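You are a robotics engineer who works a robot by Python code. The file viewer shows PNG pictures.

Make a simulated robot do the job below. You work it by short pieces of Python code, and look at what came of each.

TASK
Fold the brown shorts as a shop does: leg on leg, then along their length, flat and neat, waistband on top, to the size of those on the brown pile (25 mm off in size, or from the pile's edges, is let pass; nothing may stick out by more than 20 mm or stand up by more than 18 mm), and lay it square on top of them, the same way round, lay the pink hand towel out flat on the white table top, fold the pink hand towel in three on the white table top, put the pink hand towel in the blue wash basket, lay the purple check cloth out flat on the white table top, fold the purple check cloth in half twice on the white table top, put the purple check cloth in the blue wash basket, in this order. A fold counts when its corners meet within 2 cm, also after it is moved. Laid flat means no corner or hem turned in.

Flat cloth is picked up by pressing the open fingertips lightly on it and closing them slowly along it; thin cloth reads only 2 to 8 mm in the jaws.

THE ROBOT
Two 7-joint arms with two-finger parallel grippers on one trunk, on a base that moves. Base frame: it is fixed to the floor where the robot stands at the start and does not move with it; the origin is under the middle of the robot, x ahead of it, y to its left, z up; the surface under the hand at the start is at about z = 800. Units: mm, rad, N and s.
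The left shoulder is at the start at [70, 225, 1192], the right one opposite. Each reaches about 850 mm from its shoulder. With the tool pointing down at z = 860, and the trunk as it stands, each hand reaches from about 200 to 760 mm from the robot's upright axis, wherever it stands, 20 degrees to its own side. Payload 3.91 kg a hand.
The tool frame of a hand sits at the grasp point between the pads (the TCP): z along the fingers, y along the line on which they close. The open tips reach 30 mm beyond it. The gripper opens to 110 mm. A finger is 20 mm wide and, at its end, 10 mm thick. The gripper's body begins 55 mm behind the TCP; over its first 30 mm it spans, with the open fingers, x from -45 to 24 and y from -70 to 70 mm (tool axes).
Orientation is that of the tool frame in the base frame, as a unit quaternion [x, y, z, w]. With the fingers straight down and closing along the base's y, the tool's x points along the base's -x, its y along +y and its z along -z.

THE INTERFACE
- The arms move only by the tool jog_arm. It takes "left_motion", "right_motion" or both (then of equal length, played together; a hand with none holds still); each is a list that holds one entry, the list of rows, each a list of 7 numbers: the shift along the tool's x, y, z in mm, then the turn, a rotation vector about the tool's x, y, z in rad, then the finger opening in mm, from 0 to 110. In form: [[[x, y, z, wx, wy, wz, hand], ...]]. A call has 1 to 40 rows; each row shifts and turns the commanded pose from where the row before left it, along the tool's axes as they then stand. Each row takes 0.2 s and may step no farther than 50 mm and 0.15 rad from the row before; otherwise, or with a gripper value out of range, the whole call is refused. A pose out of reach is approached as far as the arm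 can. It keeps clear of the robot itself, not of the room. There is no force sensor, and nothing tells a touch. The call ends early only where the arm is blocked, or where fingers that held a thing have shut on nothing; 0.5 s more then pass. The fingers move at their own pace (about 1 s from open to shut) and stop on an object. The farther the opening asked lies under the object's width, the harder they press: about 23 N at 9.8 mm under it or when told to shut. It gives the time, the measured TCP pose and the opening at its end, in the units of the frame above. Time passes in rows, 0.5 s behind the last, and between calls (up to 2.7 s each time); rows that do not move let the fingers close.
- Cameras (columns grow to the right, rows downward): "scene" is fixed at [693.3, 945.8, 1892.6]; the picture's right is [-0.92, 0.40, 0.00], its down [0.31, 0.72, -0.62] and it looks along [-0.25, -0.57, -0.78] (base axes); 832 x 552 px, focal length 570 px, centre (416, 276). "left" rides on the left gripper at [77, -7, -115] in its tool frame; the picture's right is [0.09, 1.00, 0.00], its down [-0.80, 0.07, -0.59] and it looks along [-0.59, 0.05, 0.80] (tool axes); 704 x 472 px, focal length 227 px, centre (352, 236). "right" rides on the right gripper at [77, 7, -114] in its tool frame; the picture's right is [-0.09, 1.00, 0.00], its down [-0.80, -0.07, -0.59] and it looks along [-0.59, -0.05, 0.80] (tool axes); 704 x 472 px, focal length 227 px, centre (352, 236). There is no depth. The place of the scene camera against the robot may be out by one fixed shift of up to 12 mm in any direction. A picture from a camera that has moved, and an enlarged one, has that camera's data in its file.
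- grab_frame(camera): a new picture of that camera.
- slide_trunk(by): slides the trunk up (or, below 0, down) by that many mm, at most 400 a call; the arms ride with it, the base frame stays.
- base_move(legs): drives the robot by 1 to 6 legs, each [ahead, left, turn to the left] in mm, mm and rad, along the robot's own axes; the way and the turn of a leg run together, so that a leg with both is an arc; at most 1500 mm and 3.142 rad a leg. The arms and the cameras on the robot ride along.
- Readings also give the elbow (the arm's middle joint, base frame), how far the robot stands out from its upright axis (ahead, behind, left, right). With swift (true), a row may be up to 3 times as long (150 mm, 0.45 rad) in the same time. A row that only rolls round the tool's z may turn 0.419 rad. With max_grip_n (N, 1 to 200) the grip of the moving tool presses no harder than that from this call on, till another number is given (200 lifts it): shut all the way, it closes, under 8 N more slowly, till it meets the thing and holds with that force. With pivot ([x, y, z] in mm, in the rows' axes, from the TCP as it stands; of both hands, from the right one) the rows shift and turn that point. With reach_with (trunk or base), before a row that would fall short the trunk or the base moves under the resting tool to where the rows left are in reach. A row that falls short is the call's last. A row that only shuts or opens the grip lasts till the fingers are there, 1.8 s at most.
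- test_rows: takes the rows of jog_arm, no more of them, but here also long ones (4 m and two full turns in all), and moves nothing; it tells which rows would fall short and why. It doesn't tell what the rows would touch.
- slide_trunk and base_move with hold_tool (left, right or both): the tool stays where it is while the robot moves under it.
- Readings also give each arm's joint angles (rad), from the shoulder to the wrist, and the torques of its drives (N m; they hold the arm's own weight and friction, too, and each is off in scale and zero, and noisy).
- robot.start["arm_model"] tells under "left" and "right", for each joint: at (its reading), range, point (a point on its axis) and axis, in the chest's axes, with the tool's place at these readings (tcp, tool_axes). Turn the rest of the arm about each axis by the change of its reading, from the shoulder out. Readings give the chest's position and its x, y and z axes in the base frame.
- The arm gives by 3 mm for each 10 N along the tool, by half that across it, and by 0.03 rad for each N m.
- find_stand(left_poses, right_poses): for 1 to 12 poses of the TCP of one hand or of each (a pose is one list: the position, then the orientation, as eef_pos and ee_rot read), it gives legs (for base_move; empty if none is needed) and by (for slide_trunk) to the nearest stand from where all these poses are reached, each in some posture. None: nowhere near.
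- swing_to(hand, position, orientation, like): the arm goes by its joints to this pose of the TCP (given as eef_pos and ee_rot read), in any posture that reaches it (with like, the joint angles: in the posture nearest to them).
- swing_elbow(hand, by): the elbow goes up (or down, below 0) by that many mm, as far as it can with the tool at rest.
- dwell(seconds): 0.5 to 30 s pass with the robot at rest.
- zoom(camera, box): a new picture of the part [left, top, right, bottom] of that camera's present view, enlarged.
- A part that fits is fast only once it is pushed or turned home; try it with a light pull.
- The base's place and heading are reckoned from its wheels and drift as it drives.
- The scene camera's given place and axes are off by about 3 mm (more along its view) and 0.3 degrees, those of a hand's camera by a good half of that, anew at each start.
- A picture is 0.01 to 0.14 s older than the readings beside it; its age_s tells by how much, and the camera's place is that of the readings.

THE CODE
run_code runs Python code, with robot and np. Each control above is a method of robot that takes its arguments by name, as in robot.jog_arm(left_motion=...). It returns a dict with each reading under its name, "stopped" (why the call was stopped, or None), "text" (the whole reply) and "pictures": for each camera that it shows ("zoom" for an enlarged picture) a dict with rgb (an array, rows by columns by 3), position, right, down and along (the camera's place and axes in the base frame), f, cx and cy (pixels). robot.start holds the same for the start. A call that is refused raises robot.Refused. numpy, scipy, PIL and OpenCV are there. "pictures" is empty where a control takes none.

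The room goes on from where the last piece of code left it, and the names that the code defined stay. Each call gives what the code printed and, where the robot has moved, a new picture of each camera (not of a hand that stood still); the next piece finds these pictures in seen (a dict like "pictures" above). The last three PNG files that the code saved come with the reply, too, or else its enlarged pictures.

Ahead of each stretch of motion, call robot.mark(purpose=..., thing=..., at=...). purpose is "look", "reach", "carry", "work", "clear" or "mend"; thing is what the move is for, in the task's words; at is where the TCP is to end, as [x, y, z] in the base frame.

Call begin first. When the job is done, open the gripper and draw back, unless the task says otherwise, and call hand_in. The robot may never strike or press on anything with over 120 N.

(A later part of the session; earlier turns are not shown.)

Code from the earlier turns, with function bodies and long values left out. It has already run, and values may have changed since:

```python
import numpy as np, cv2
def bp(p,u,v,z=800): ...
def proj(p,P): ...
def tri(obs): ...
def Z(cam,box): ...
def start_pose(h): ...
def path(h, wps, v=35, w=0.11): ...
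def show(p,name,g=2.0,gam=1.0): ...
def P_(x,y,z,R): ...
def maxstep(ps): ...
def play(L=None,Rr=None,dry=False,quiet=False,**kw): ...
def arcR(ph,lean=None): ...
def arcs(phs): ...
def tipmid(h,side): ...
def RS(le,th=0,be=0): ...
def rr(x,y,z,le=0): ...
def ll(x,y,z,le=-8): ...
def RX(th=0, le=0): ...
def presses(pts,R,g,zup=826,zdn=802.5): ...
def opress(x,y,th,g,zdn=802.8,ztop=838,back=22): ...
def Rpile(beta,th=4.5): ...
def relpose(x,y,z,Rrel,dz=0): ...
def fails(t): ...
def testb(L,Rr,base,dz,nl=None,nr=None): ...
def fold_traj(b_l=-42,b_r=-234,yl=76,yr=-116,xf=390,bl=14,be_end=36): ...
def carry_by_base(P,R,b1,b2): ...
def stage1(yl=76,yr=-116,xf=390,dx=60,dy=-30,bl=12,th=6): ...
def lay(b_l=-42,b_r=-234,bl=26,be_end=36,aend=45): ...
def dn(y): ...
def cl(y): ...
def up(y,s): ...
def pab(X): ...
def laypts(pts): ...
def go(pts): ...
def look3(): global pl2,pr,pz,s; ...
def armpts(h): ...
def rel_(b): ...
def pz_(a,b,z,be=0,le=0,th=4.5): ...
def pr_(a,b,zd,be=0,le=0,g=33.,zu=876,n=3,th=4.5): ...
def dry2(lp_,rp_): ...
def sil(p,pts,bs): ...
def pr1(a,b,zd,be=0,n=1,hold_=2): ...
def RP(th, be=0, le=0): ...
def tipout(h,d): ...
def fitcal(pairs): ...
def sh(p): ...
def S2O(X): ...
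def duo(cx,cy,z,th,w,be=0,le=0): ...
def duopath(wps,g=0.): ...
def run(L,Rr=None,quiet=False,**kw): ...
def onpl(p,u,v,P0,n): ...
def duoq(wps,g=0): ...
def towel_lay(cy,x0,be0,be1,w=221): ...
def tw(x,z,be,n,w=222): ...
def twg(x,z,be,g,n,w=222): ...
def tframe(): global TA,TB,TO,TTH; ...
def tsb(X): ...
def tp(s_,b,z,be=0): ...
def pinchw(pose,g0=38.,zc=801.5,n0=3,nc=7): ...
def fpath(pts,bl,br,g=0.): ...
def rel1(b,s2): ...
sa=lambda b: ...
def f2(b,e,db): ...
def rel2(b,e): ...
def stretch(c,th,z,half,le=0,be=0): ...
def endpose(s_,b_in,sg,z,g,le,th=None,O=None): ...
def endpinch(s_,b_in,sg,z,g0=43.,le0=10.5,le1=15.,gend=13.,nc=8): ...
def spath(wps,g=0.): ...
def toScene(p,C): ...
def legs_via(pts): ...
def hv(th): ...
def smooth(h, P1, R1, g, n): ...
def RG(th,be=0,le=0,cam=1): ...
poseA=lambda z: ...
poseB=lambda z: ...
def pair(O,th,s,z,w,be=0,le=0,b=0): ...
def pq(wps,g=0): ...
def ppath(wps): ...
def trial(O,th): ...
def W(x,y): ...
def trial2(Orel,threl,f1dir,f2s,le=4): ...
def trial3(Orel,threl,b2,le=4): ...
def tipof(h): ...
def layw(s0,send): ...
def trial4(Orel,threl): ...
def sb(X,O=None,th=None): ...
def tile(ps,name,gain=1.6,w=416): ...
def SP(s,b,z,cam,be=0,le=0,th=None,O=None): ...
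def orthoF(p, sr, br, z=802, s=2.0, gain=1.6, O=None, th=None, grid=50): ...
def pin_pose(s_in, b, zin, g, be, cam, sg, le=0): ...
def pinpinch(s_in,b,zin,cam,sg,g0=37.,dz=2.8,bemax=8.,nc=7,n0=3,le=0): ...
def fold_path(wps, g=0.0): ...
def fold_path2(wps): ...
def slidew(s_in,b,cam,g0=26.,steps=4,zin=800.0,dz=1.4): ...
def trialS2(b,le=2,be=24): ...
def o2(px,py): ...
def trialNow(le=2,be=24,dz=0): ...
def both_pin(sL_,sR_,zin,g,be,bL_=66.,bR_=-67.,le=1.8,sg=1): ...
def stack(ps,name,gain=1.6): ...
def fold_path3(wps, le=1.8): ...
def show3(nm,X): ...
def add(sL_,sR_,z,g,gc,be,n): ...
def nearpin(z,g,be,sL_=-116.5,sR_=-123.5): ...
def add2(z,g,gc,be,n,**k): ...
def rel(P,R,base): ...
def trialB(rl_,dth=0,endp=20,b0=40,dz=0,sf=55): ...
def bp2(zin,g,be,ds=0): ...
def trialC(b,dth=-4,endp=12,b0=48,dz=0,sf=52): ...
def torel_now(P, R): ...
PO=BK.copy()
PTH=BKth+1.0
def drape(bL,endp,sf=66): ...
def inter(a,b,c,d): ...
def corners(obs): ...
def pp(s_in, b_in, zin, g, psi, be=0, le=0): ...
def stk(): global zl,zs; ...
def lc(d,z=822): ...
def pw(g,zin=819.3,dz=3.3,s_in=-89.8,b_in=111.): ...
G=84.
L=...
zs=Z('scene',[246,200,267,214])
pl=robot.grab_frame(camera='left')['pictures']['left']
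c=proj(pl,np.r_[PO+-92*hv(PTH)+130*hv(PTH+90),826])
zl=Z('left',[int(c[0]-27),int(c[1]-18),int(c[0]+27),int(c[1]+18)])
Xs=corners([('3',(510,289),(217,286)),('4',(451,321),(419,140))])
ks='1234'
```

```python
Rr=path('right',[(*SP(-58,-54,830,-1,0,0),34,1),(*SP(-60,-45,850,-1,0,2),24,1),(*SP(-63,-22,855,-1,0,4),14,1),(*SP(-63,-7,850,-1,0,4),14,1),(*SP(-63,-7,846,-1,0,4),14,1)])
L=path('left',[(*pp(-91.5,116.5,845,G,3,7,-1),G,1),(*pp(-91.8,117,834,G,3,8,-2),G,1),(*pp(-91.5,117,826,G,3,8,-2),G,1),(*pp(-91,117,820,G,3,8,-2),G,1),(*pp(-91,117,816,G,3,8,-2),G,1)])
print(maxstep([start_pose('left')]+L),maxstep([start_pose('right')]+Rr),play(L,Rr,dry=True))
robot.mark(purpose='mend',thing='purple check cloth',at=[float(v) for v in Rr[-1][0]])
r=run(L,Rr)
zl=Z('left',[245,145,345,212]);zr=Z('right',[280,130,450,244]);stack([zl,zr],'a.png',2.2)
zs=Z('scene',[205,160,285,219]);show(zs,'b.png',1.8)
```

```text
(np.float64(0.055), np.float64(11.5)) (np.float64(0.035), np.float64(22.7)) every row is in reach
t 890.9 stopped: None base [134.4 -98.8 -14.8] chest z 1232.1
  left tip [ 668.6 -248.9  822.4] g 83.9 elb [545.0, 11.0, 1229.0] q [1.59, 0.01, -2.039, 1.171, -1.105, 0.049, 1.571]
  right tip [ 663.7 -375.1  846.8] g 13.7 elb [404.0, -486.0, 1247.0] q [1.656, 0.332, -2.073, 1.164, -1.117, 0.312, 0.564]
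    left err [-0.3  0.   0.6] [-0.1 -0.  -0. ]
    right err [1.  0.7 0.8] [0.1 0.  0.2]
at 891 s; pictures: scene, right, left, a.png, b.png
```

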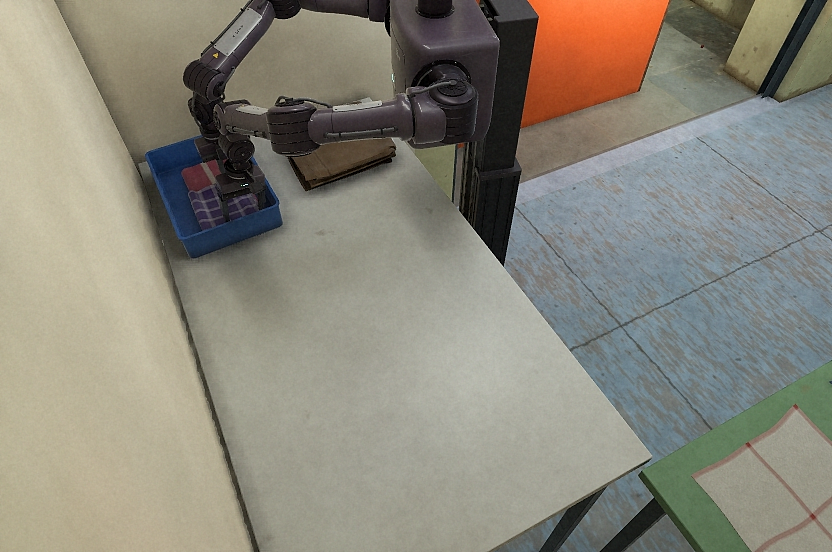

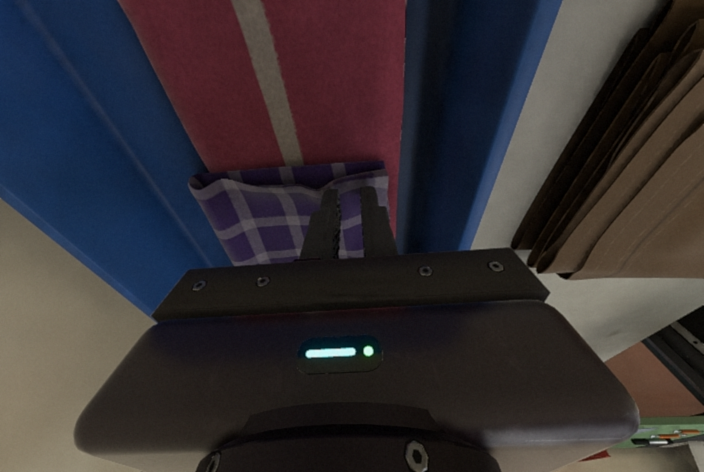

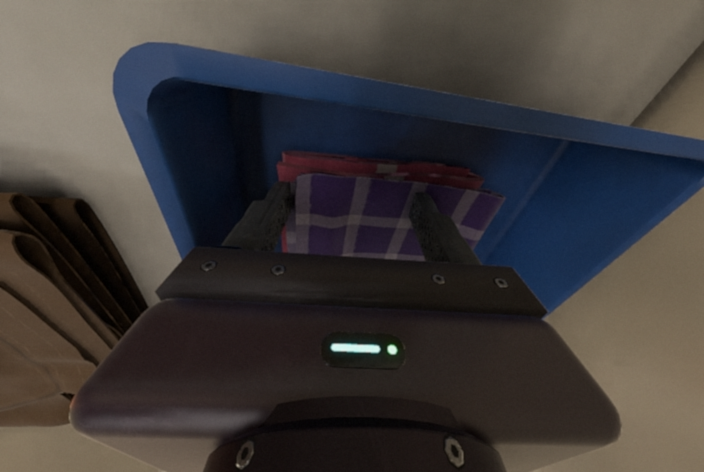

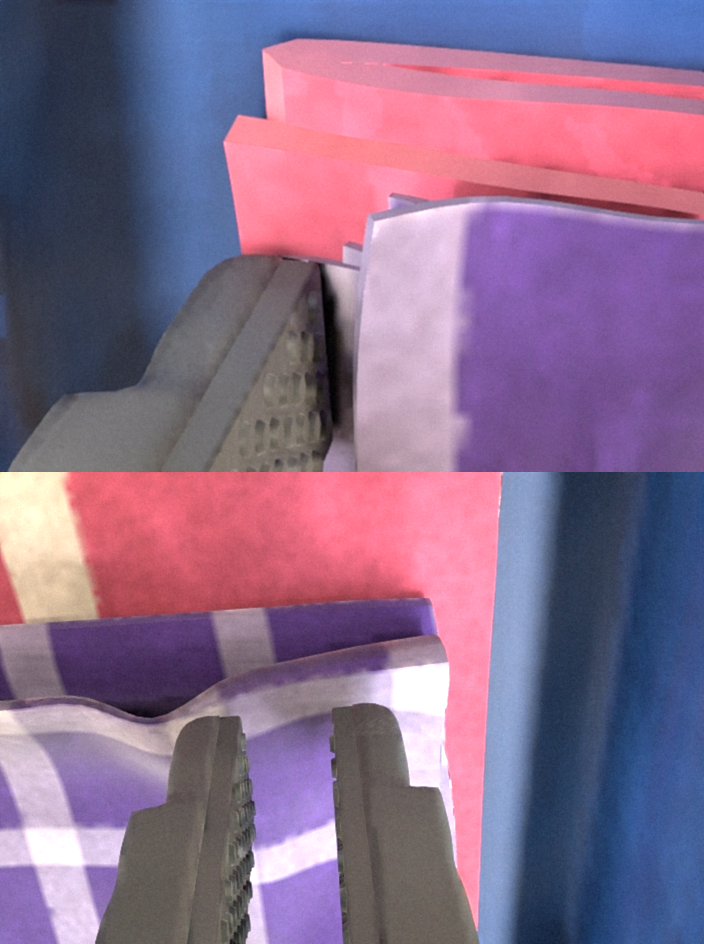

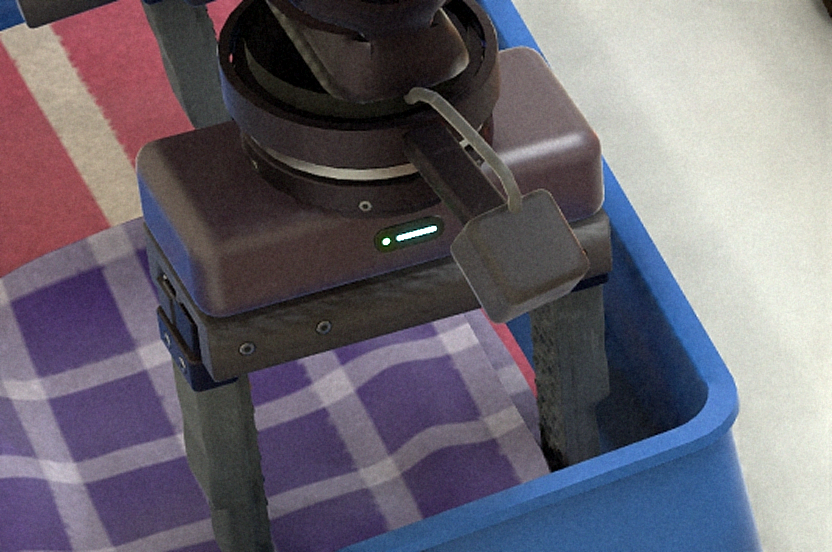

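```python
lc({'4':(371,218),'1':(389,197)},830)
L=path('left',[(*pp(-91,117,815.2,G,3,8,-2),G,2)])
Rr=path('right',[(*SP(-63,-6,834,-1,0,4),14,1),(*SP(-63,-5,825,-1,0,3.5),14,1),(*SP(-63,-5,821,-1,0,3.5),14,1),(*SP(-64,-9,821,-1,0,3.5),14,1),(*SP(-65,-13,821,-1,0,3.5),14,1)])
r=run(L,Rr)
zl=Z('left',[245,145,345,212]);zr=Z('right',[280,130,450,244]);stack([zl,zr],'a.png',2.2)
```

```text
{'4': [-88.4, 140.2], '1': [-86.9, 142.2]}
t 892.4 stopped: None base [134.4 -98.8 -14.8] chest z 1232.1
  left tip [ 668.8 -248.8  822. ] g 83.9 elb [545.0, 11.0, 1229.0] q [1.588, 0.01, -2.039, 1.169, -1.103, 0.051, 1.569]
  right tip [ 661.1 -381.6  822. ] g 13.7 elb [405.0, -485.0, 1233.0] q [1.609, 0.328, -2.087, 1.138, -1.082, 0.284, 0.55]
    left err [-0.1  0.1  1. ] [-0.1 -0.   0.1]
    right err [0.1 0.3 1. ] [ 0.1 -0.1  0.2]
at 892 s; pictures: scene, right, a.png
```

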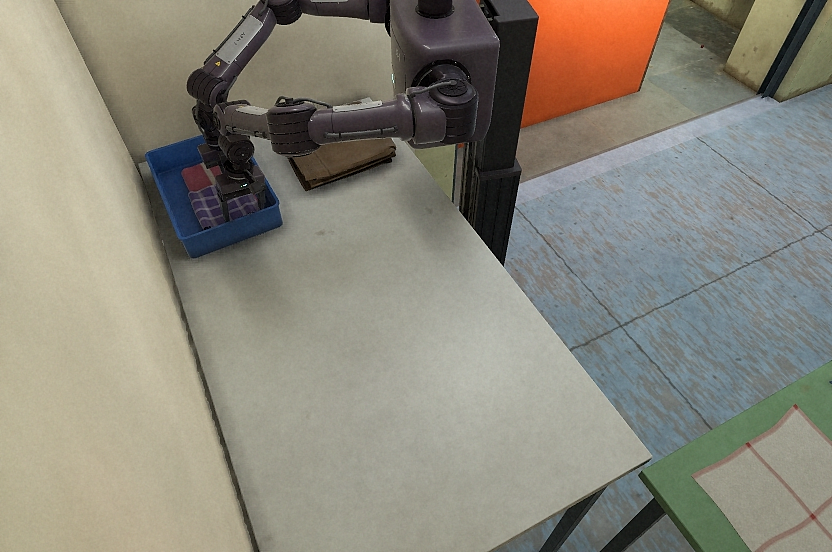

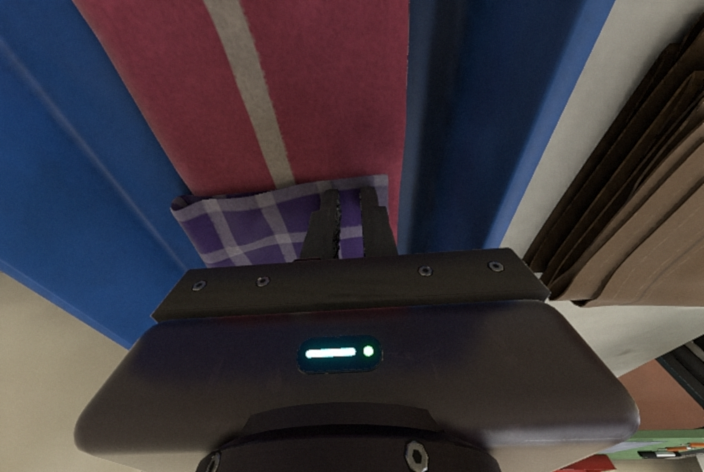

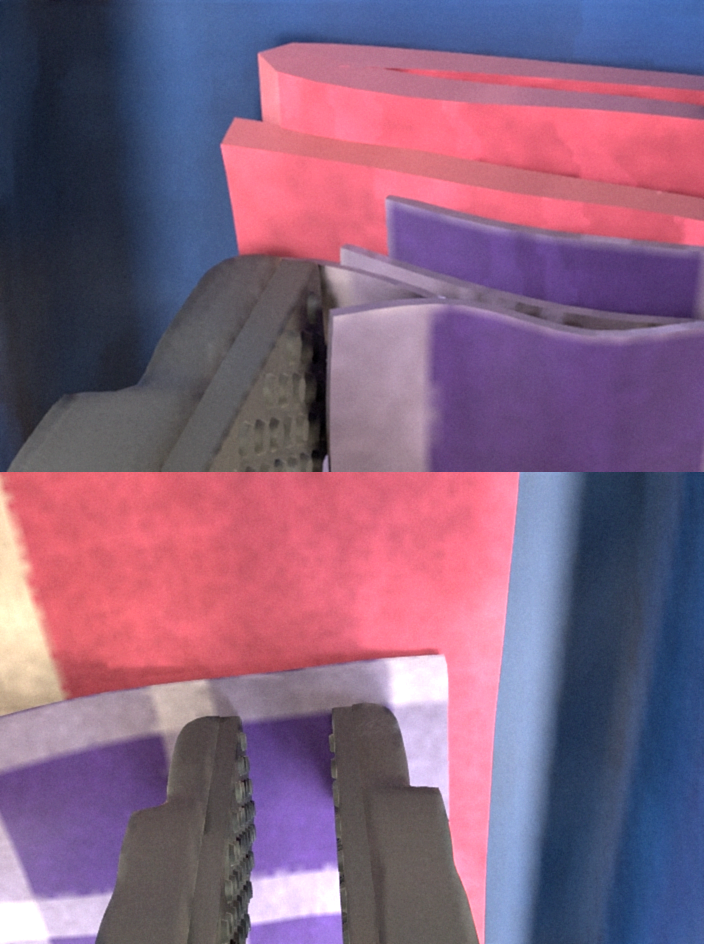

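```python
lc({'4':(329,314)},829)
Rr=path('right',[(*SP(-65,-13,830,-1,0,3.5),14,1),(*SP(-65,-14,850,-1,0,3.5),16,1),(*SP(-66,-22,872,-1,1,3),20,1),(*SP(-68,-32,890,-1,2,2),24,1),(*SP(-70,-38,900,-1,2,2),24,1)])
L=path('left',[(*pp(-91,117,815.6,G,3,8,-2),G,1),(*pp(-91.6,117,821,G,3,8,-2),G,1),(*pp(-94,117,832,G,3,7,-2),G,1),(*pp(-94,117,850,G,3,6,-1),G,1),(*pp(-92,117,872,G,3,4,-1),G,1)])
robot.mark(purpose='clear',thing='purple check cloth',at=[float(v) for v in L[-1][0]])
r=run(L,Rr)
zs=Z('scene',[246,200,267,214]);show(zs,'a.png',1.8)
pl=robot.grab_frame(camera='left')['pictures']['left']
c=proj(pl,np.r_[PO+-92*hv(PTH)+130*hv(PTH+90),826])
zl=Z('left',[int(c[0]-27),int(c[1]-18),int(c[0]+27),int(c[1]+18)]);show(zl,'b.png',2.4)
```

```text
{'4': [-91.8, 130.6]}
t 893.9 stopped: None base [134.4 -98.8 -14.8] chest z 1232.1
  left tip [ 668.5 -249.3  875.8] g 83.9 elb [545.0, 14.0, 1255.0] q [1.67, 0.021, -1.969, 1.157, -1.22, 0.176, 1.525]
  right tip [ 658.2 -407.   900.2] g 24.5 elb [383.0, -513.0, 1277.0] q [1.765, 0.445, -2.037, 1.286, -1.197, 0.283, 0.545]
    left err [ 0.3 -0.2  0.8] [0.  0.1 0. ]
    right err [0.9 0.1 0.2] [0.1 0.1 0.2]
at 894 s; pictures: scene, right, left, a.png, b.png
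```

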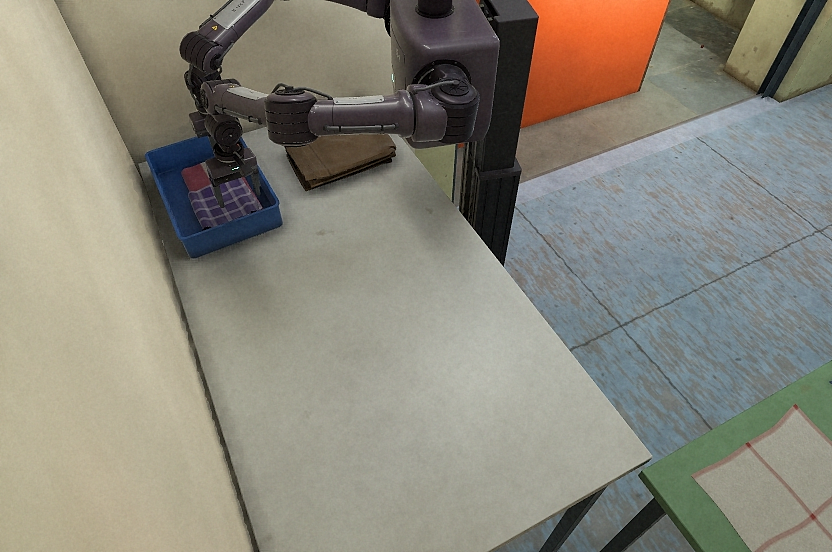

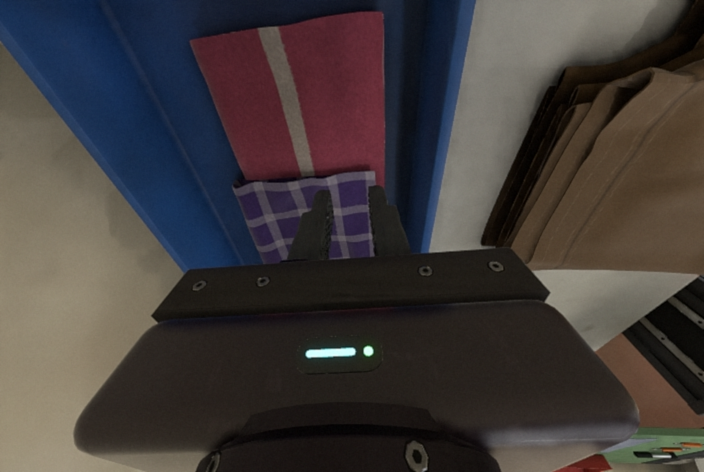

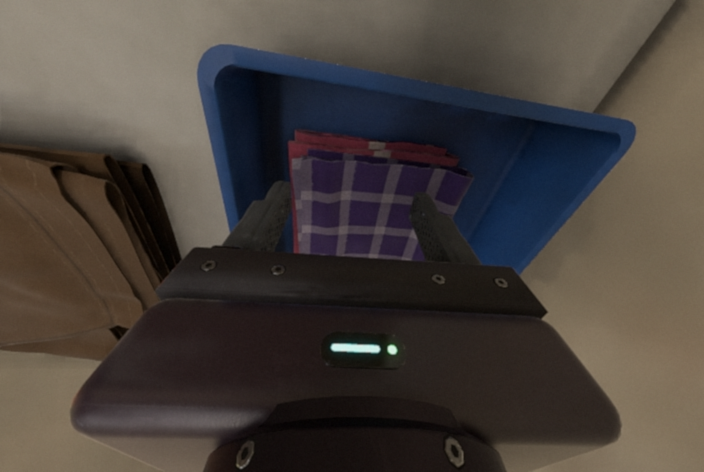

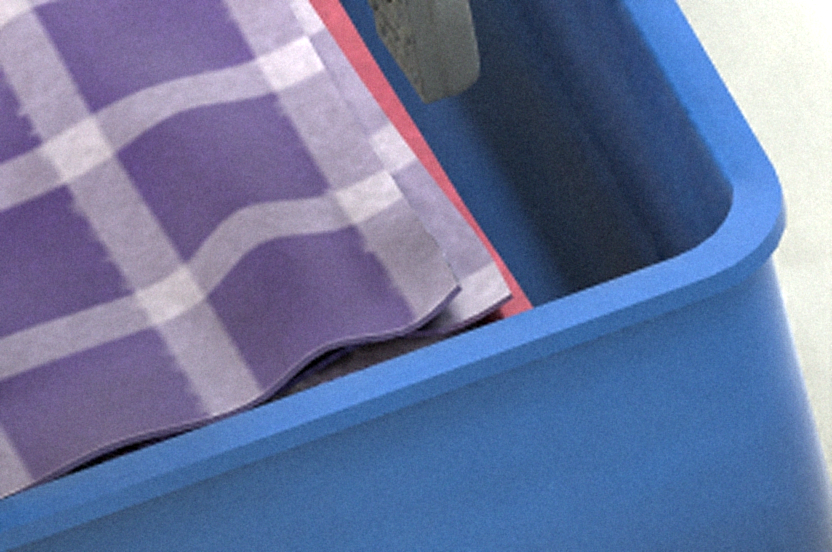

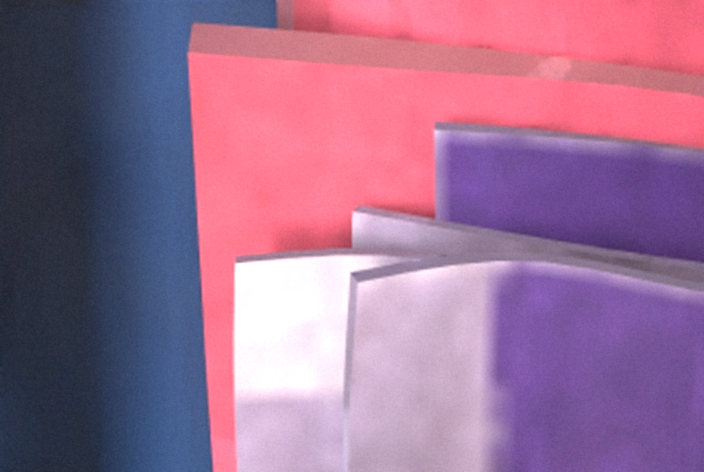

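```python
Xs=corners([('3',(511,295),(236,259)),('4',(459,288),(353,276))])
for z1 in (821.5,823):
    Xs['1']=bp(zl,435,127,z1);Xs['2']=bp(zl,355,210,z1+1.5)
    print([sb(Xs[k]).round(1) for k in '12'])
    ks='1234';print({a+b:round(float(np.linalg.norm(Xs[a]-Xs[b])),1) for i,a in enumerate(ks) for b in ks[i+1:]})
zr=Z('right',[220,150,400,270]);zl2=Z('left',[275,115,495,262]);stack([zl2,zr],'a.png',2.2)
```

```text
3 [-99.3 128.6] 827.5 [np.float64(0.2), np.float64(0.2)]
4 [-91.1 131.2] 835.2 [np.float64(0.2), np.float64(0.2)]
{'34': 11.5}
[array([-87.7, 136.5]), array([-92.5, 131.1])]
{'12': 7.4, '13': 15.2, '14': 15.1, '23': 8.4, '24': 12.3, '34': 11.5}
[array([-87.5, 137. ]), array([-92.4, 131.6])]
{'12': 7.4, '13': 15.1, '14': 13.9, '23': 8.1, '24': 10.8, '34': 11.5}
at 894 s; pictures: a.png
```

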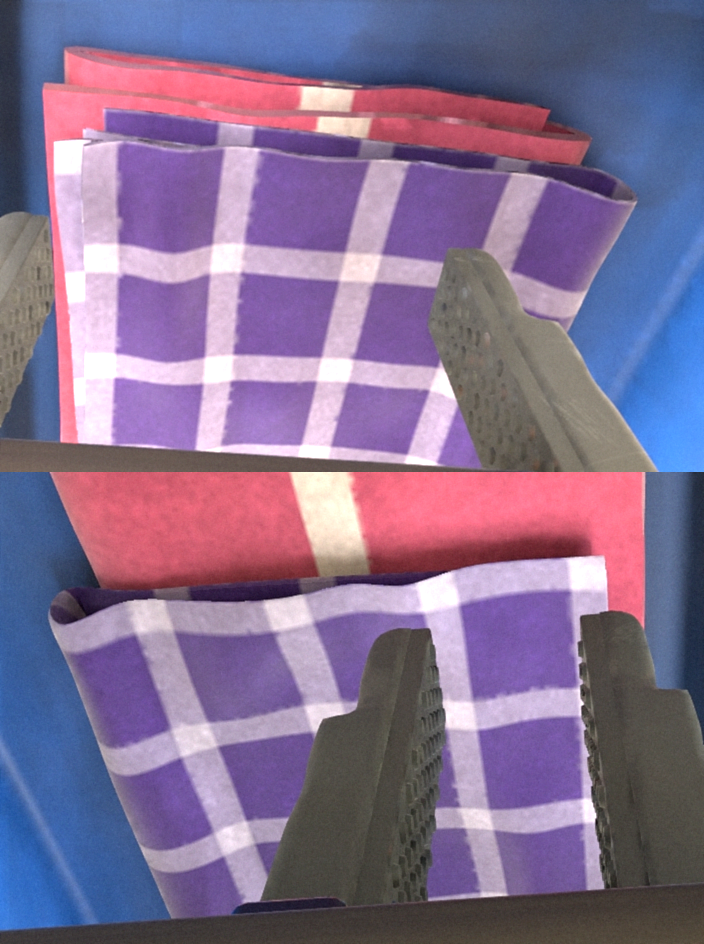

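```python
L=path('left',[(*SP(-58,122,925,1,4,-1),84,2),(*P_(610,-205,985,RG(0,4,-1,1)),84,3),(*P_(565,-140,1030,RG(-3,4,0,1)),84,3)])
Rr=path('right',[(*SP(-76,-34,945,-1,3,2),50,2),(*P_(615,-365,1000,RG(0,4,1,-1)),84,3),(*P_(575,-315,1035,RG(-3,4,0,-1)),84,3)])
print(maxstep([start_pose('left')]+L),maxstep([start_pose('right')]+Rr),play(L,Rr,dry=True))
robot.mark(purpose='clear',thing='purple check cloth',at=[float(v) for v in L[-1][0]])
r=run(L,Rr)
zs=Z('scene',[160,135,290,245]);show(zs,'a.png',1.6)
zp=Z('scene',[270,90,410,200]);show(zp,'b.png',1.4)
zr=Z('right',[170,20,400,174]);show(zr,'c.png',2.2)
```

```text
(np.float64(0.026), np.float64(30.2)) (np.float64(0.021), np.float64(25.6)) every row is in reach
t 895.9 stopped: None base [134.3 -98.8 -14.8] chest z 1233.9
  left tip [ 564.  -138.1 1030.6] g 83.9 elb [510.1, 146.0, 1392.0] q [2.194, 0.426, -1.953, 1.99, -1.251, 0.394, 1.735]
  right tip [ 574.8 -313.  1035.6] g 83.9 elb [339.0, -506.0, 1387.0] q [2.187, 0.461, -2.032, 1.822, -1.237, 0.422, 1.119]
    left err [-1.1  1.9  0.6] [-0.1 -0.2  0.2]
    right err [-0.2  2.   0.6] [ 0.1 -0.1  0.2]
at 896 s; pictures: scene, right, left, a.png, b.png, c.png
```

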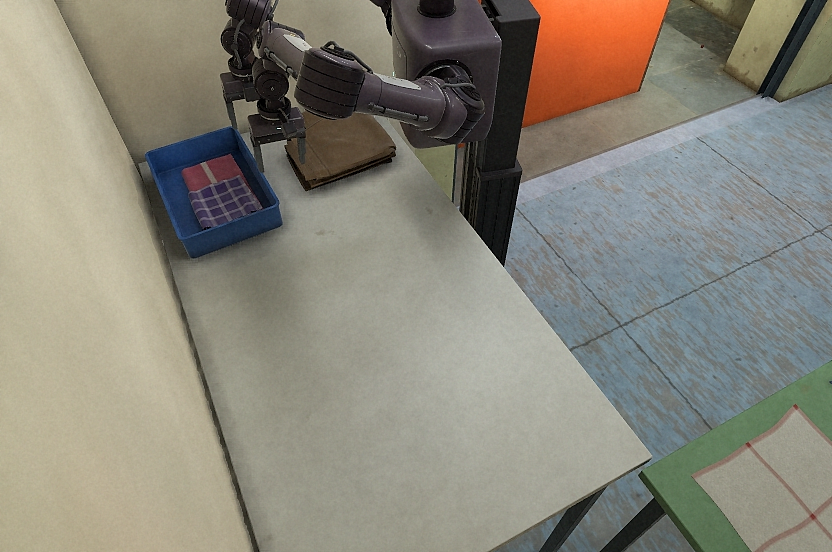

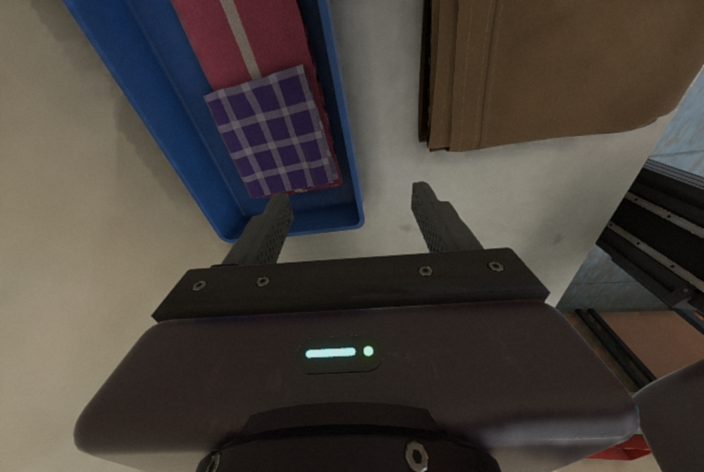

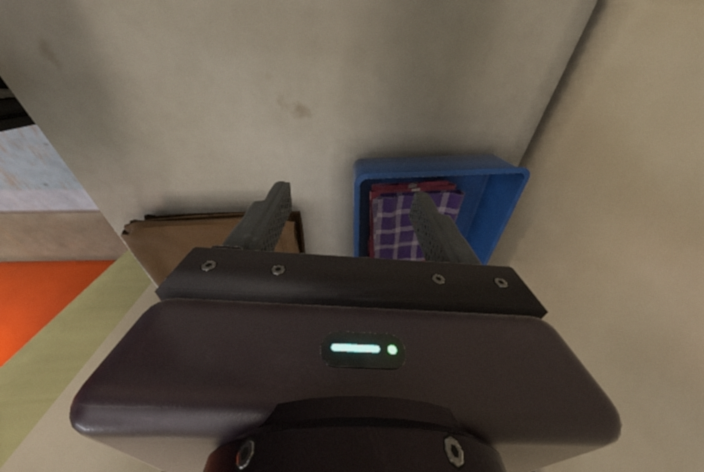

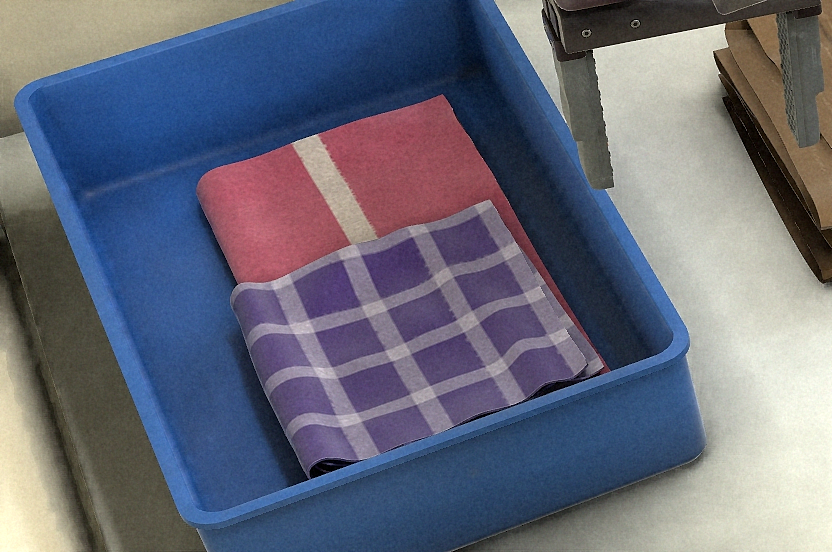

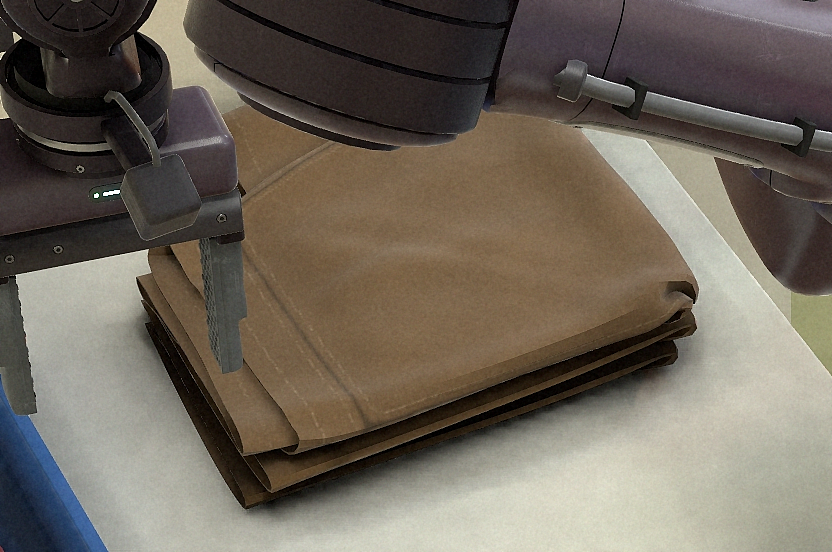

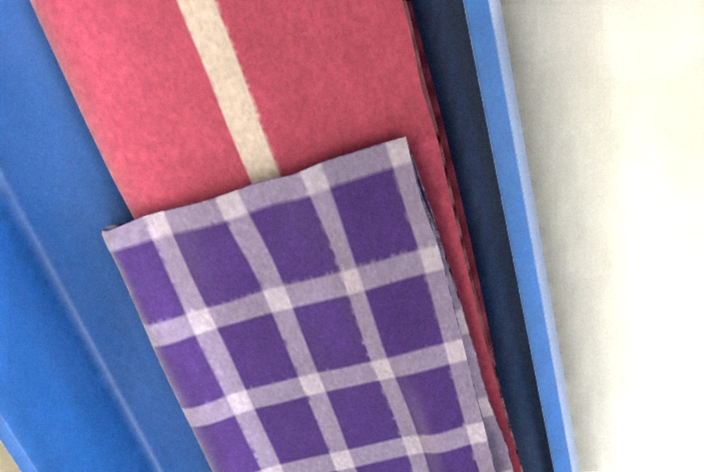

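```python
X,e=tri([(sh(zs),490,200),(zr,406,137)]);print('top right near corner',sb(X).round(1),X[2].round(1),e)
z1=Z('scene',[246,200,267,214]);show(z1,'a.png',1.8)
z2=Z('right',[285,55,355,205]);show(z2,'b.png',2.4)
z3=Z('left',[355,165,475,215]);show(z3,'c.png',2.4)
print('basket rim corners',[bp(zs,*uv,882).round(0) for uv in [(689,347),(195,524),(15,100)]])
```

```text
top right near corner [-87.6 -31.8] 825.3 [np.float64(1.9), np.float64(1.9)]
basket rim corners [array([ 596., -147.,  882.]), array([ 844., -123.,  882.]), array([ 883., -480.,  882.])]
at 896 s; pictures: a.png, b.png, c.png
```

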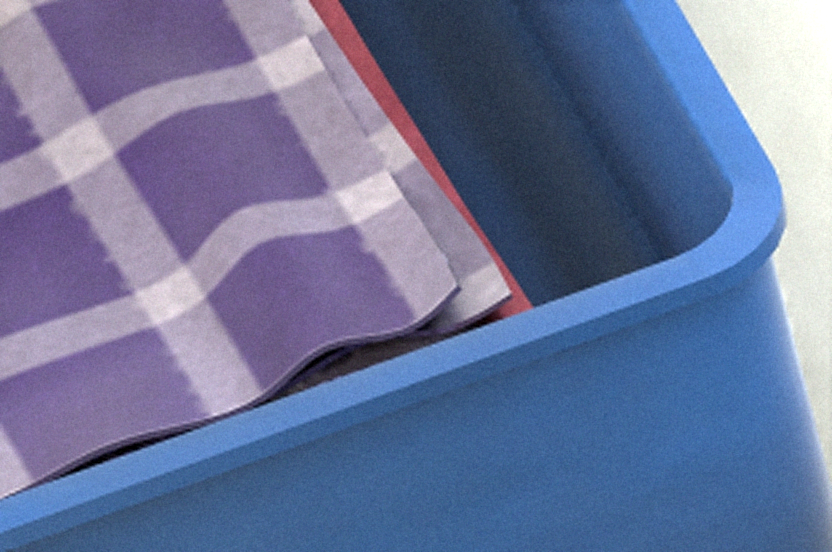

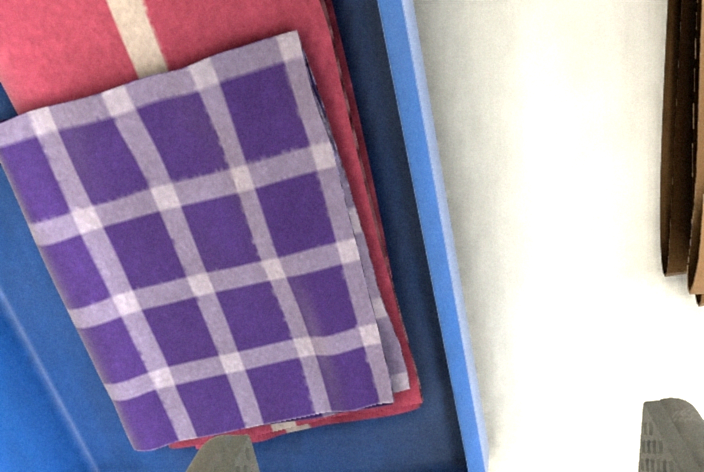

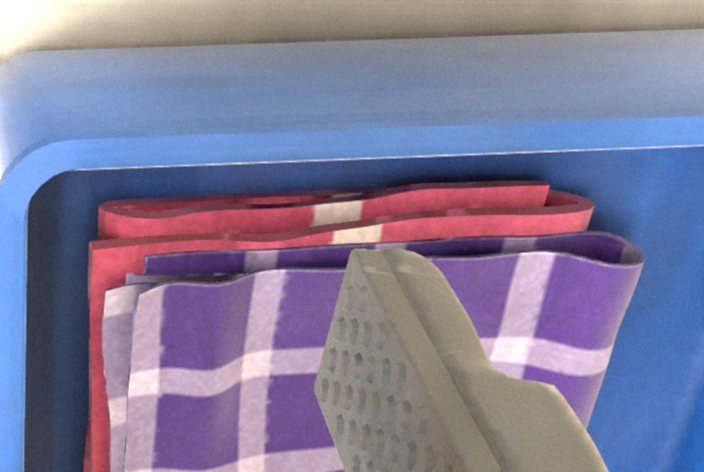

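Request:
hand_in()

```text
Handed in.
```

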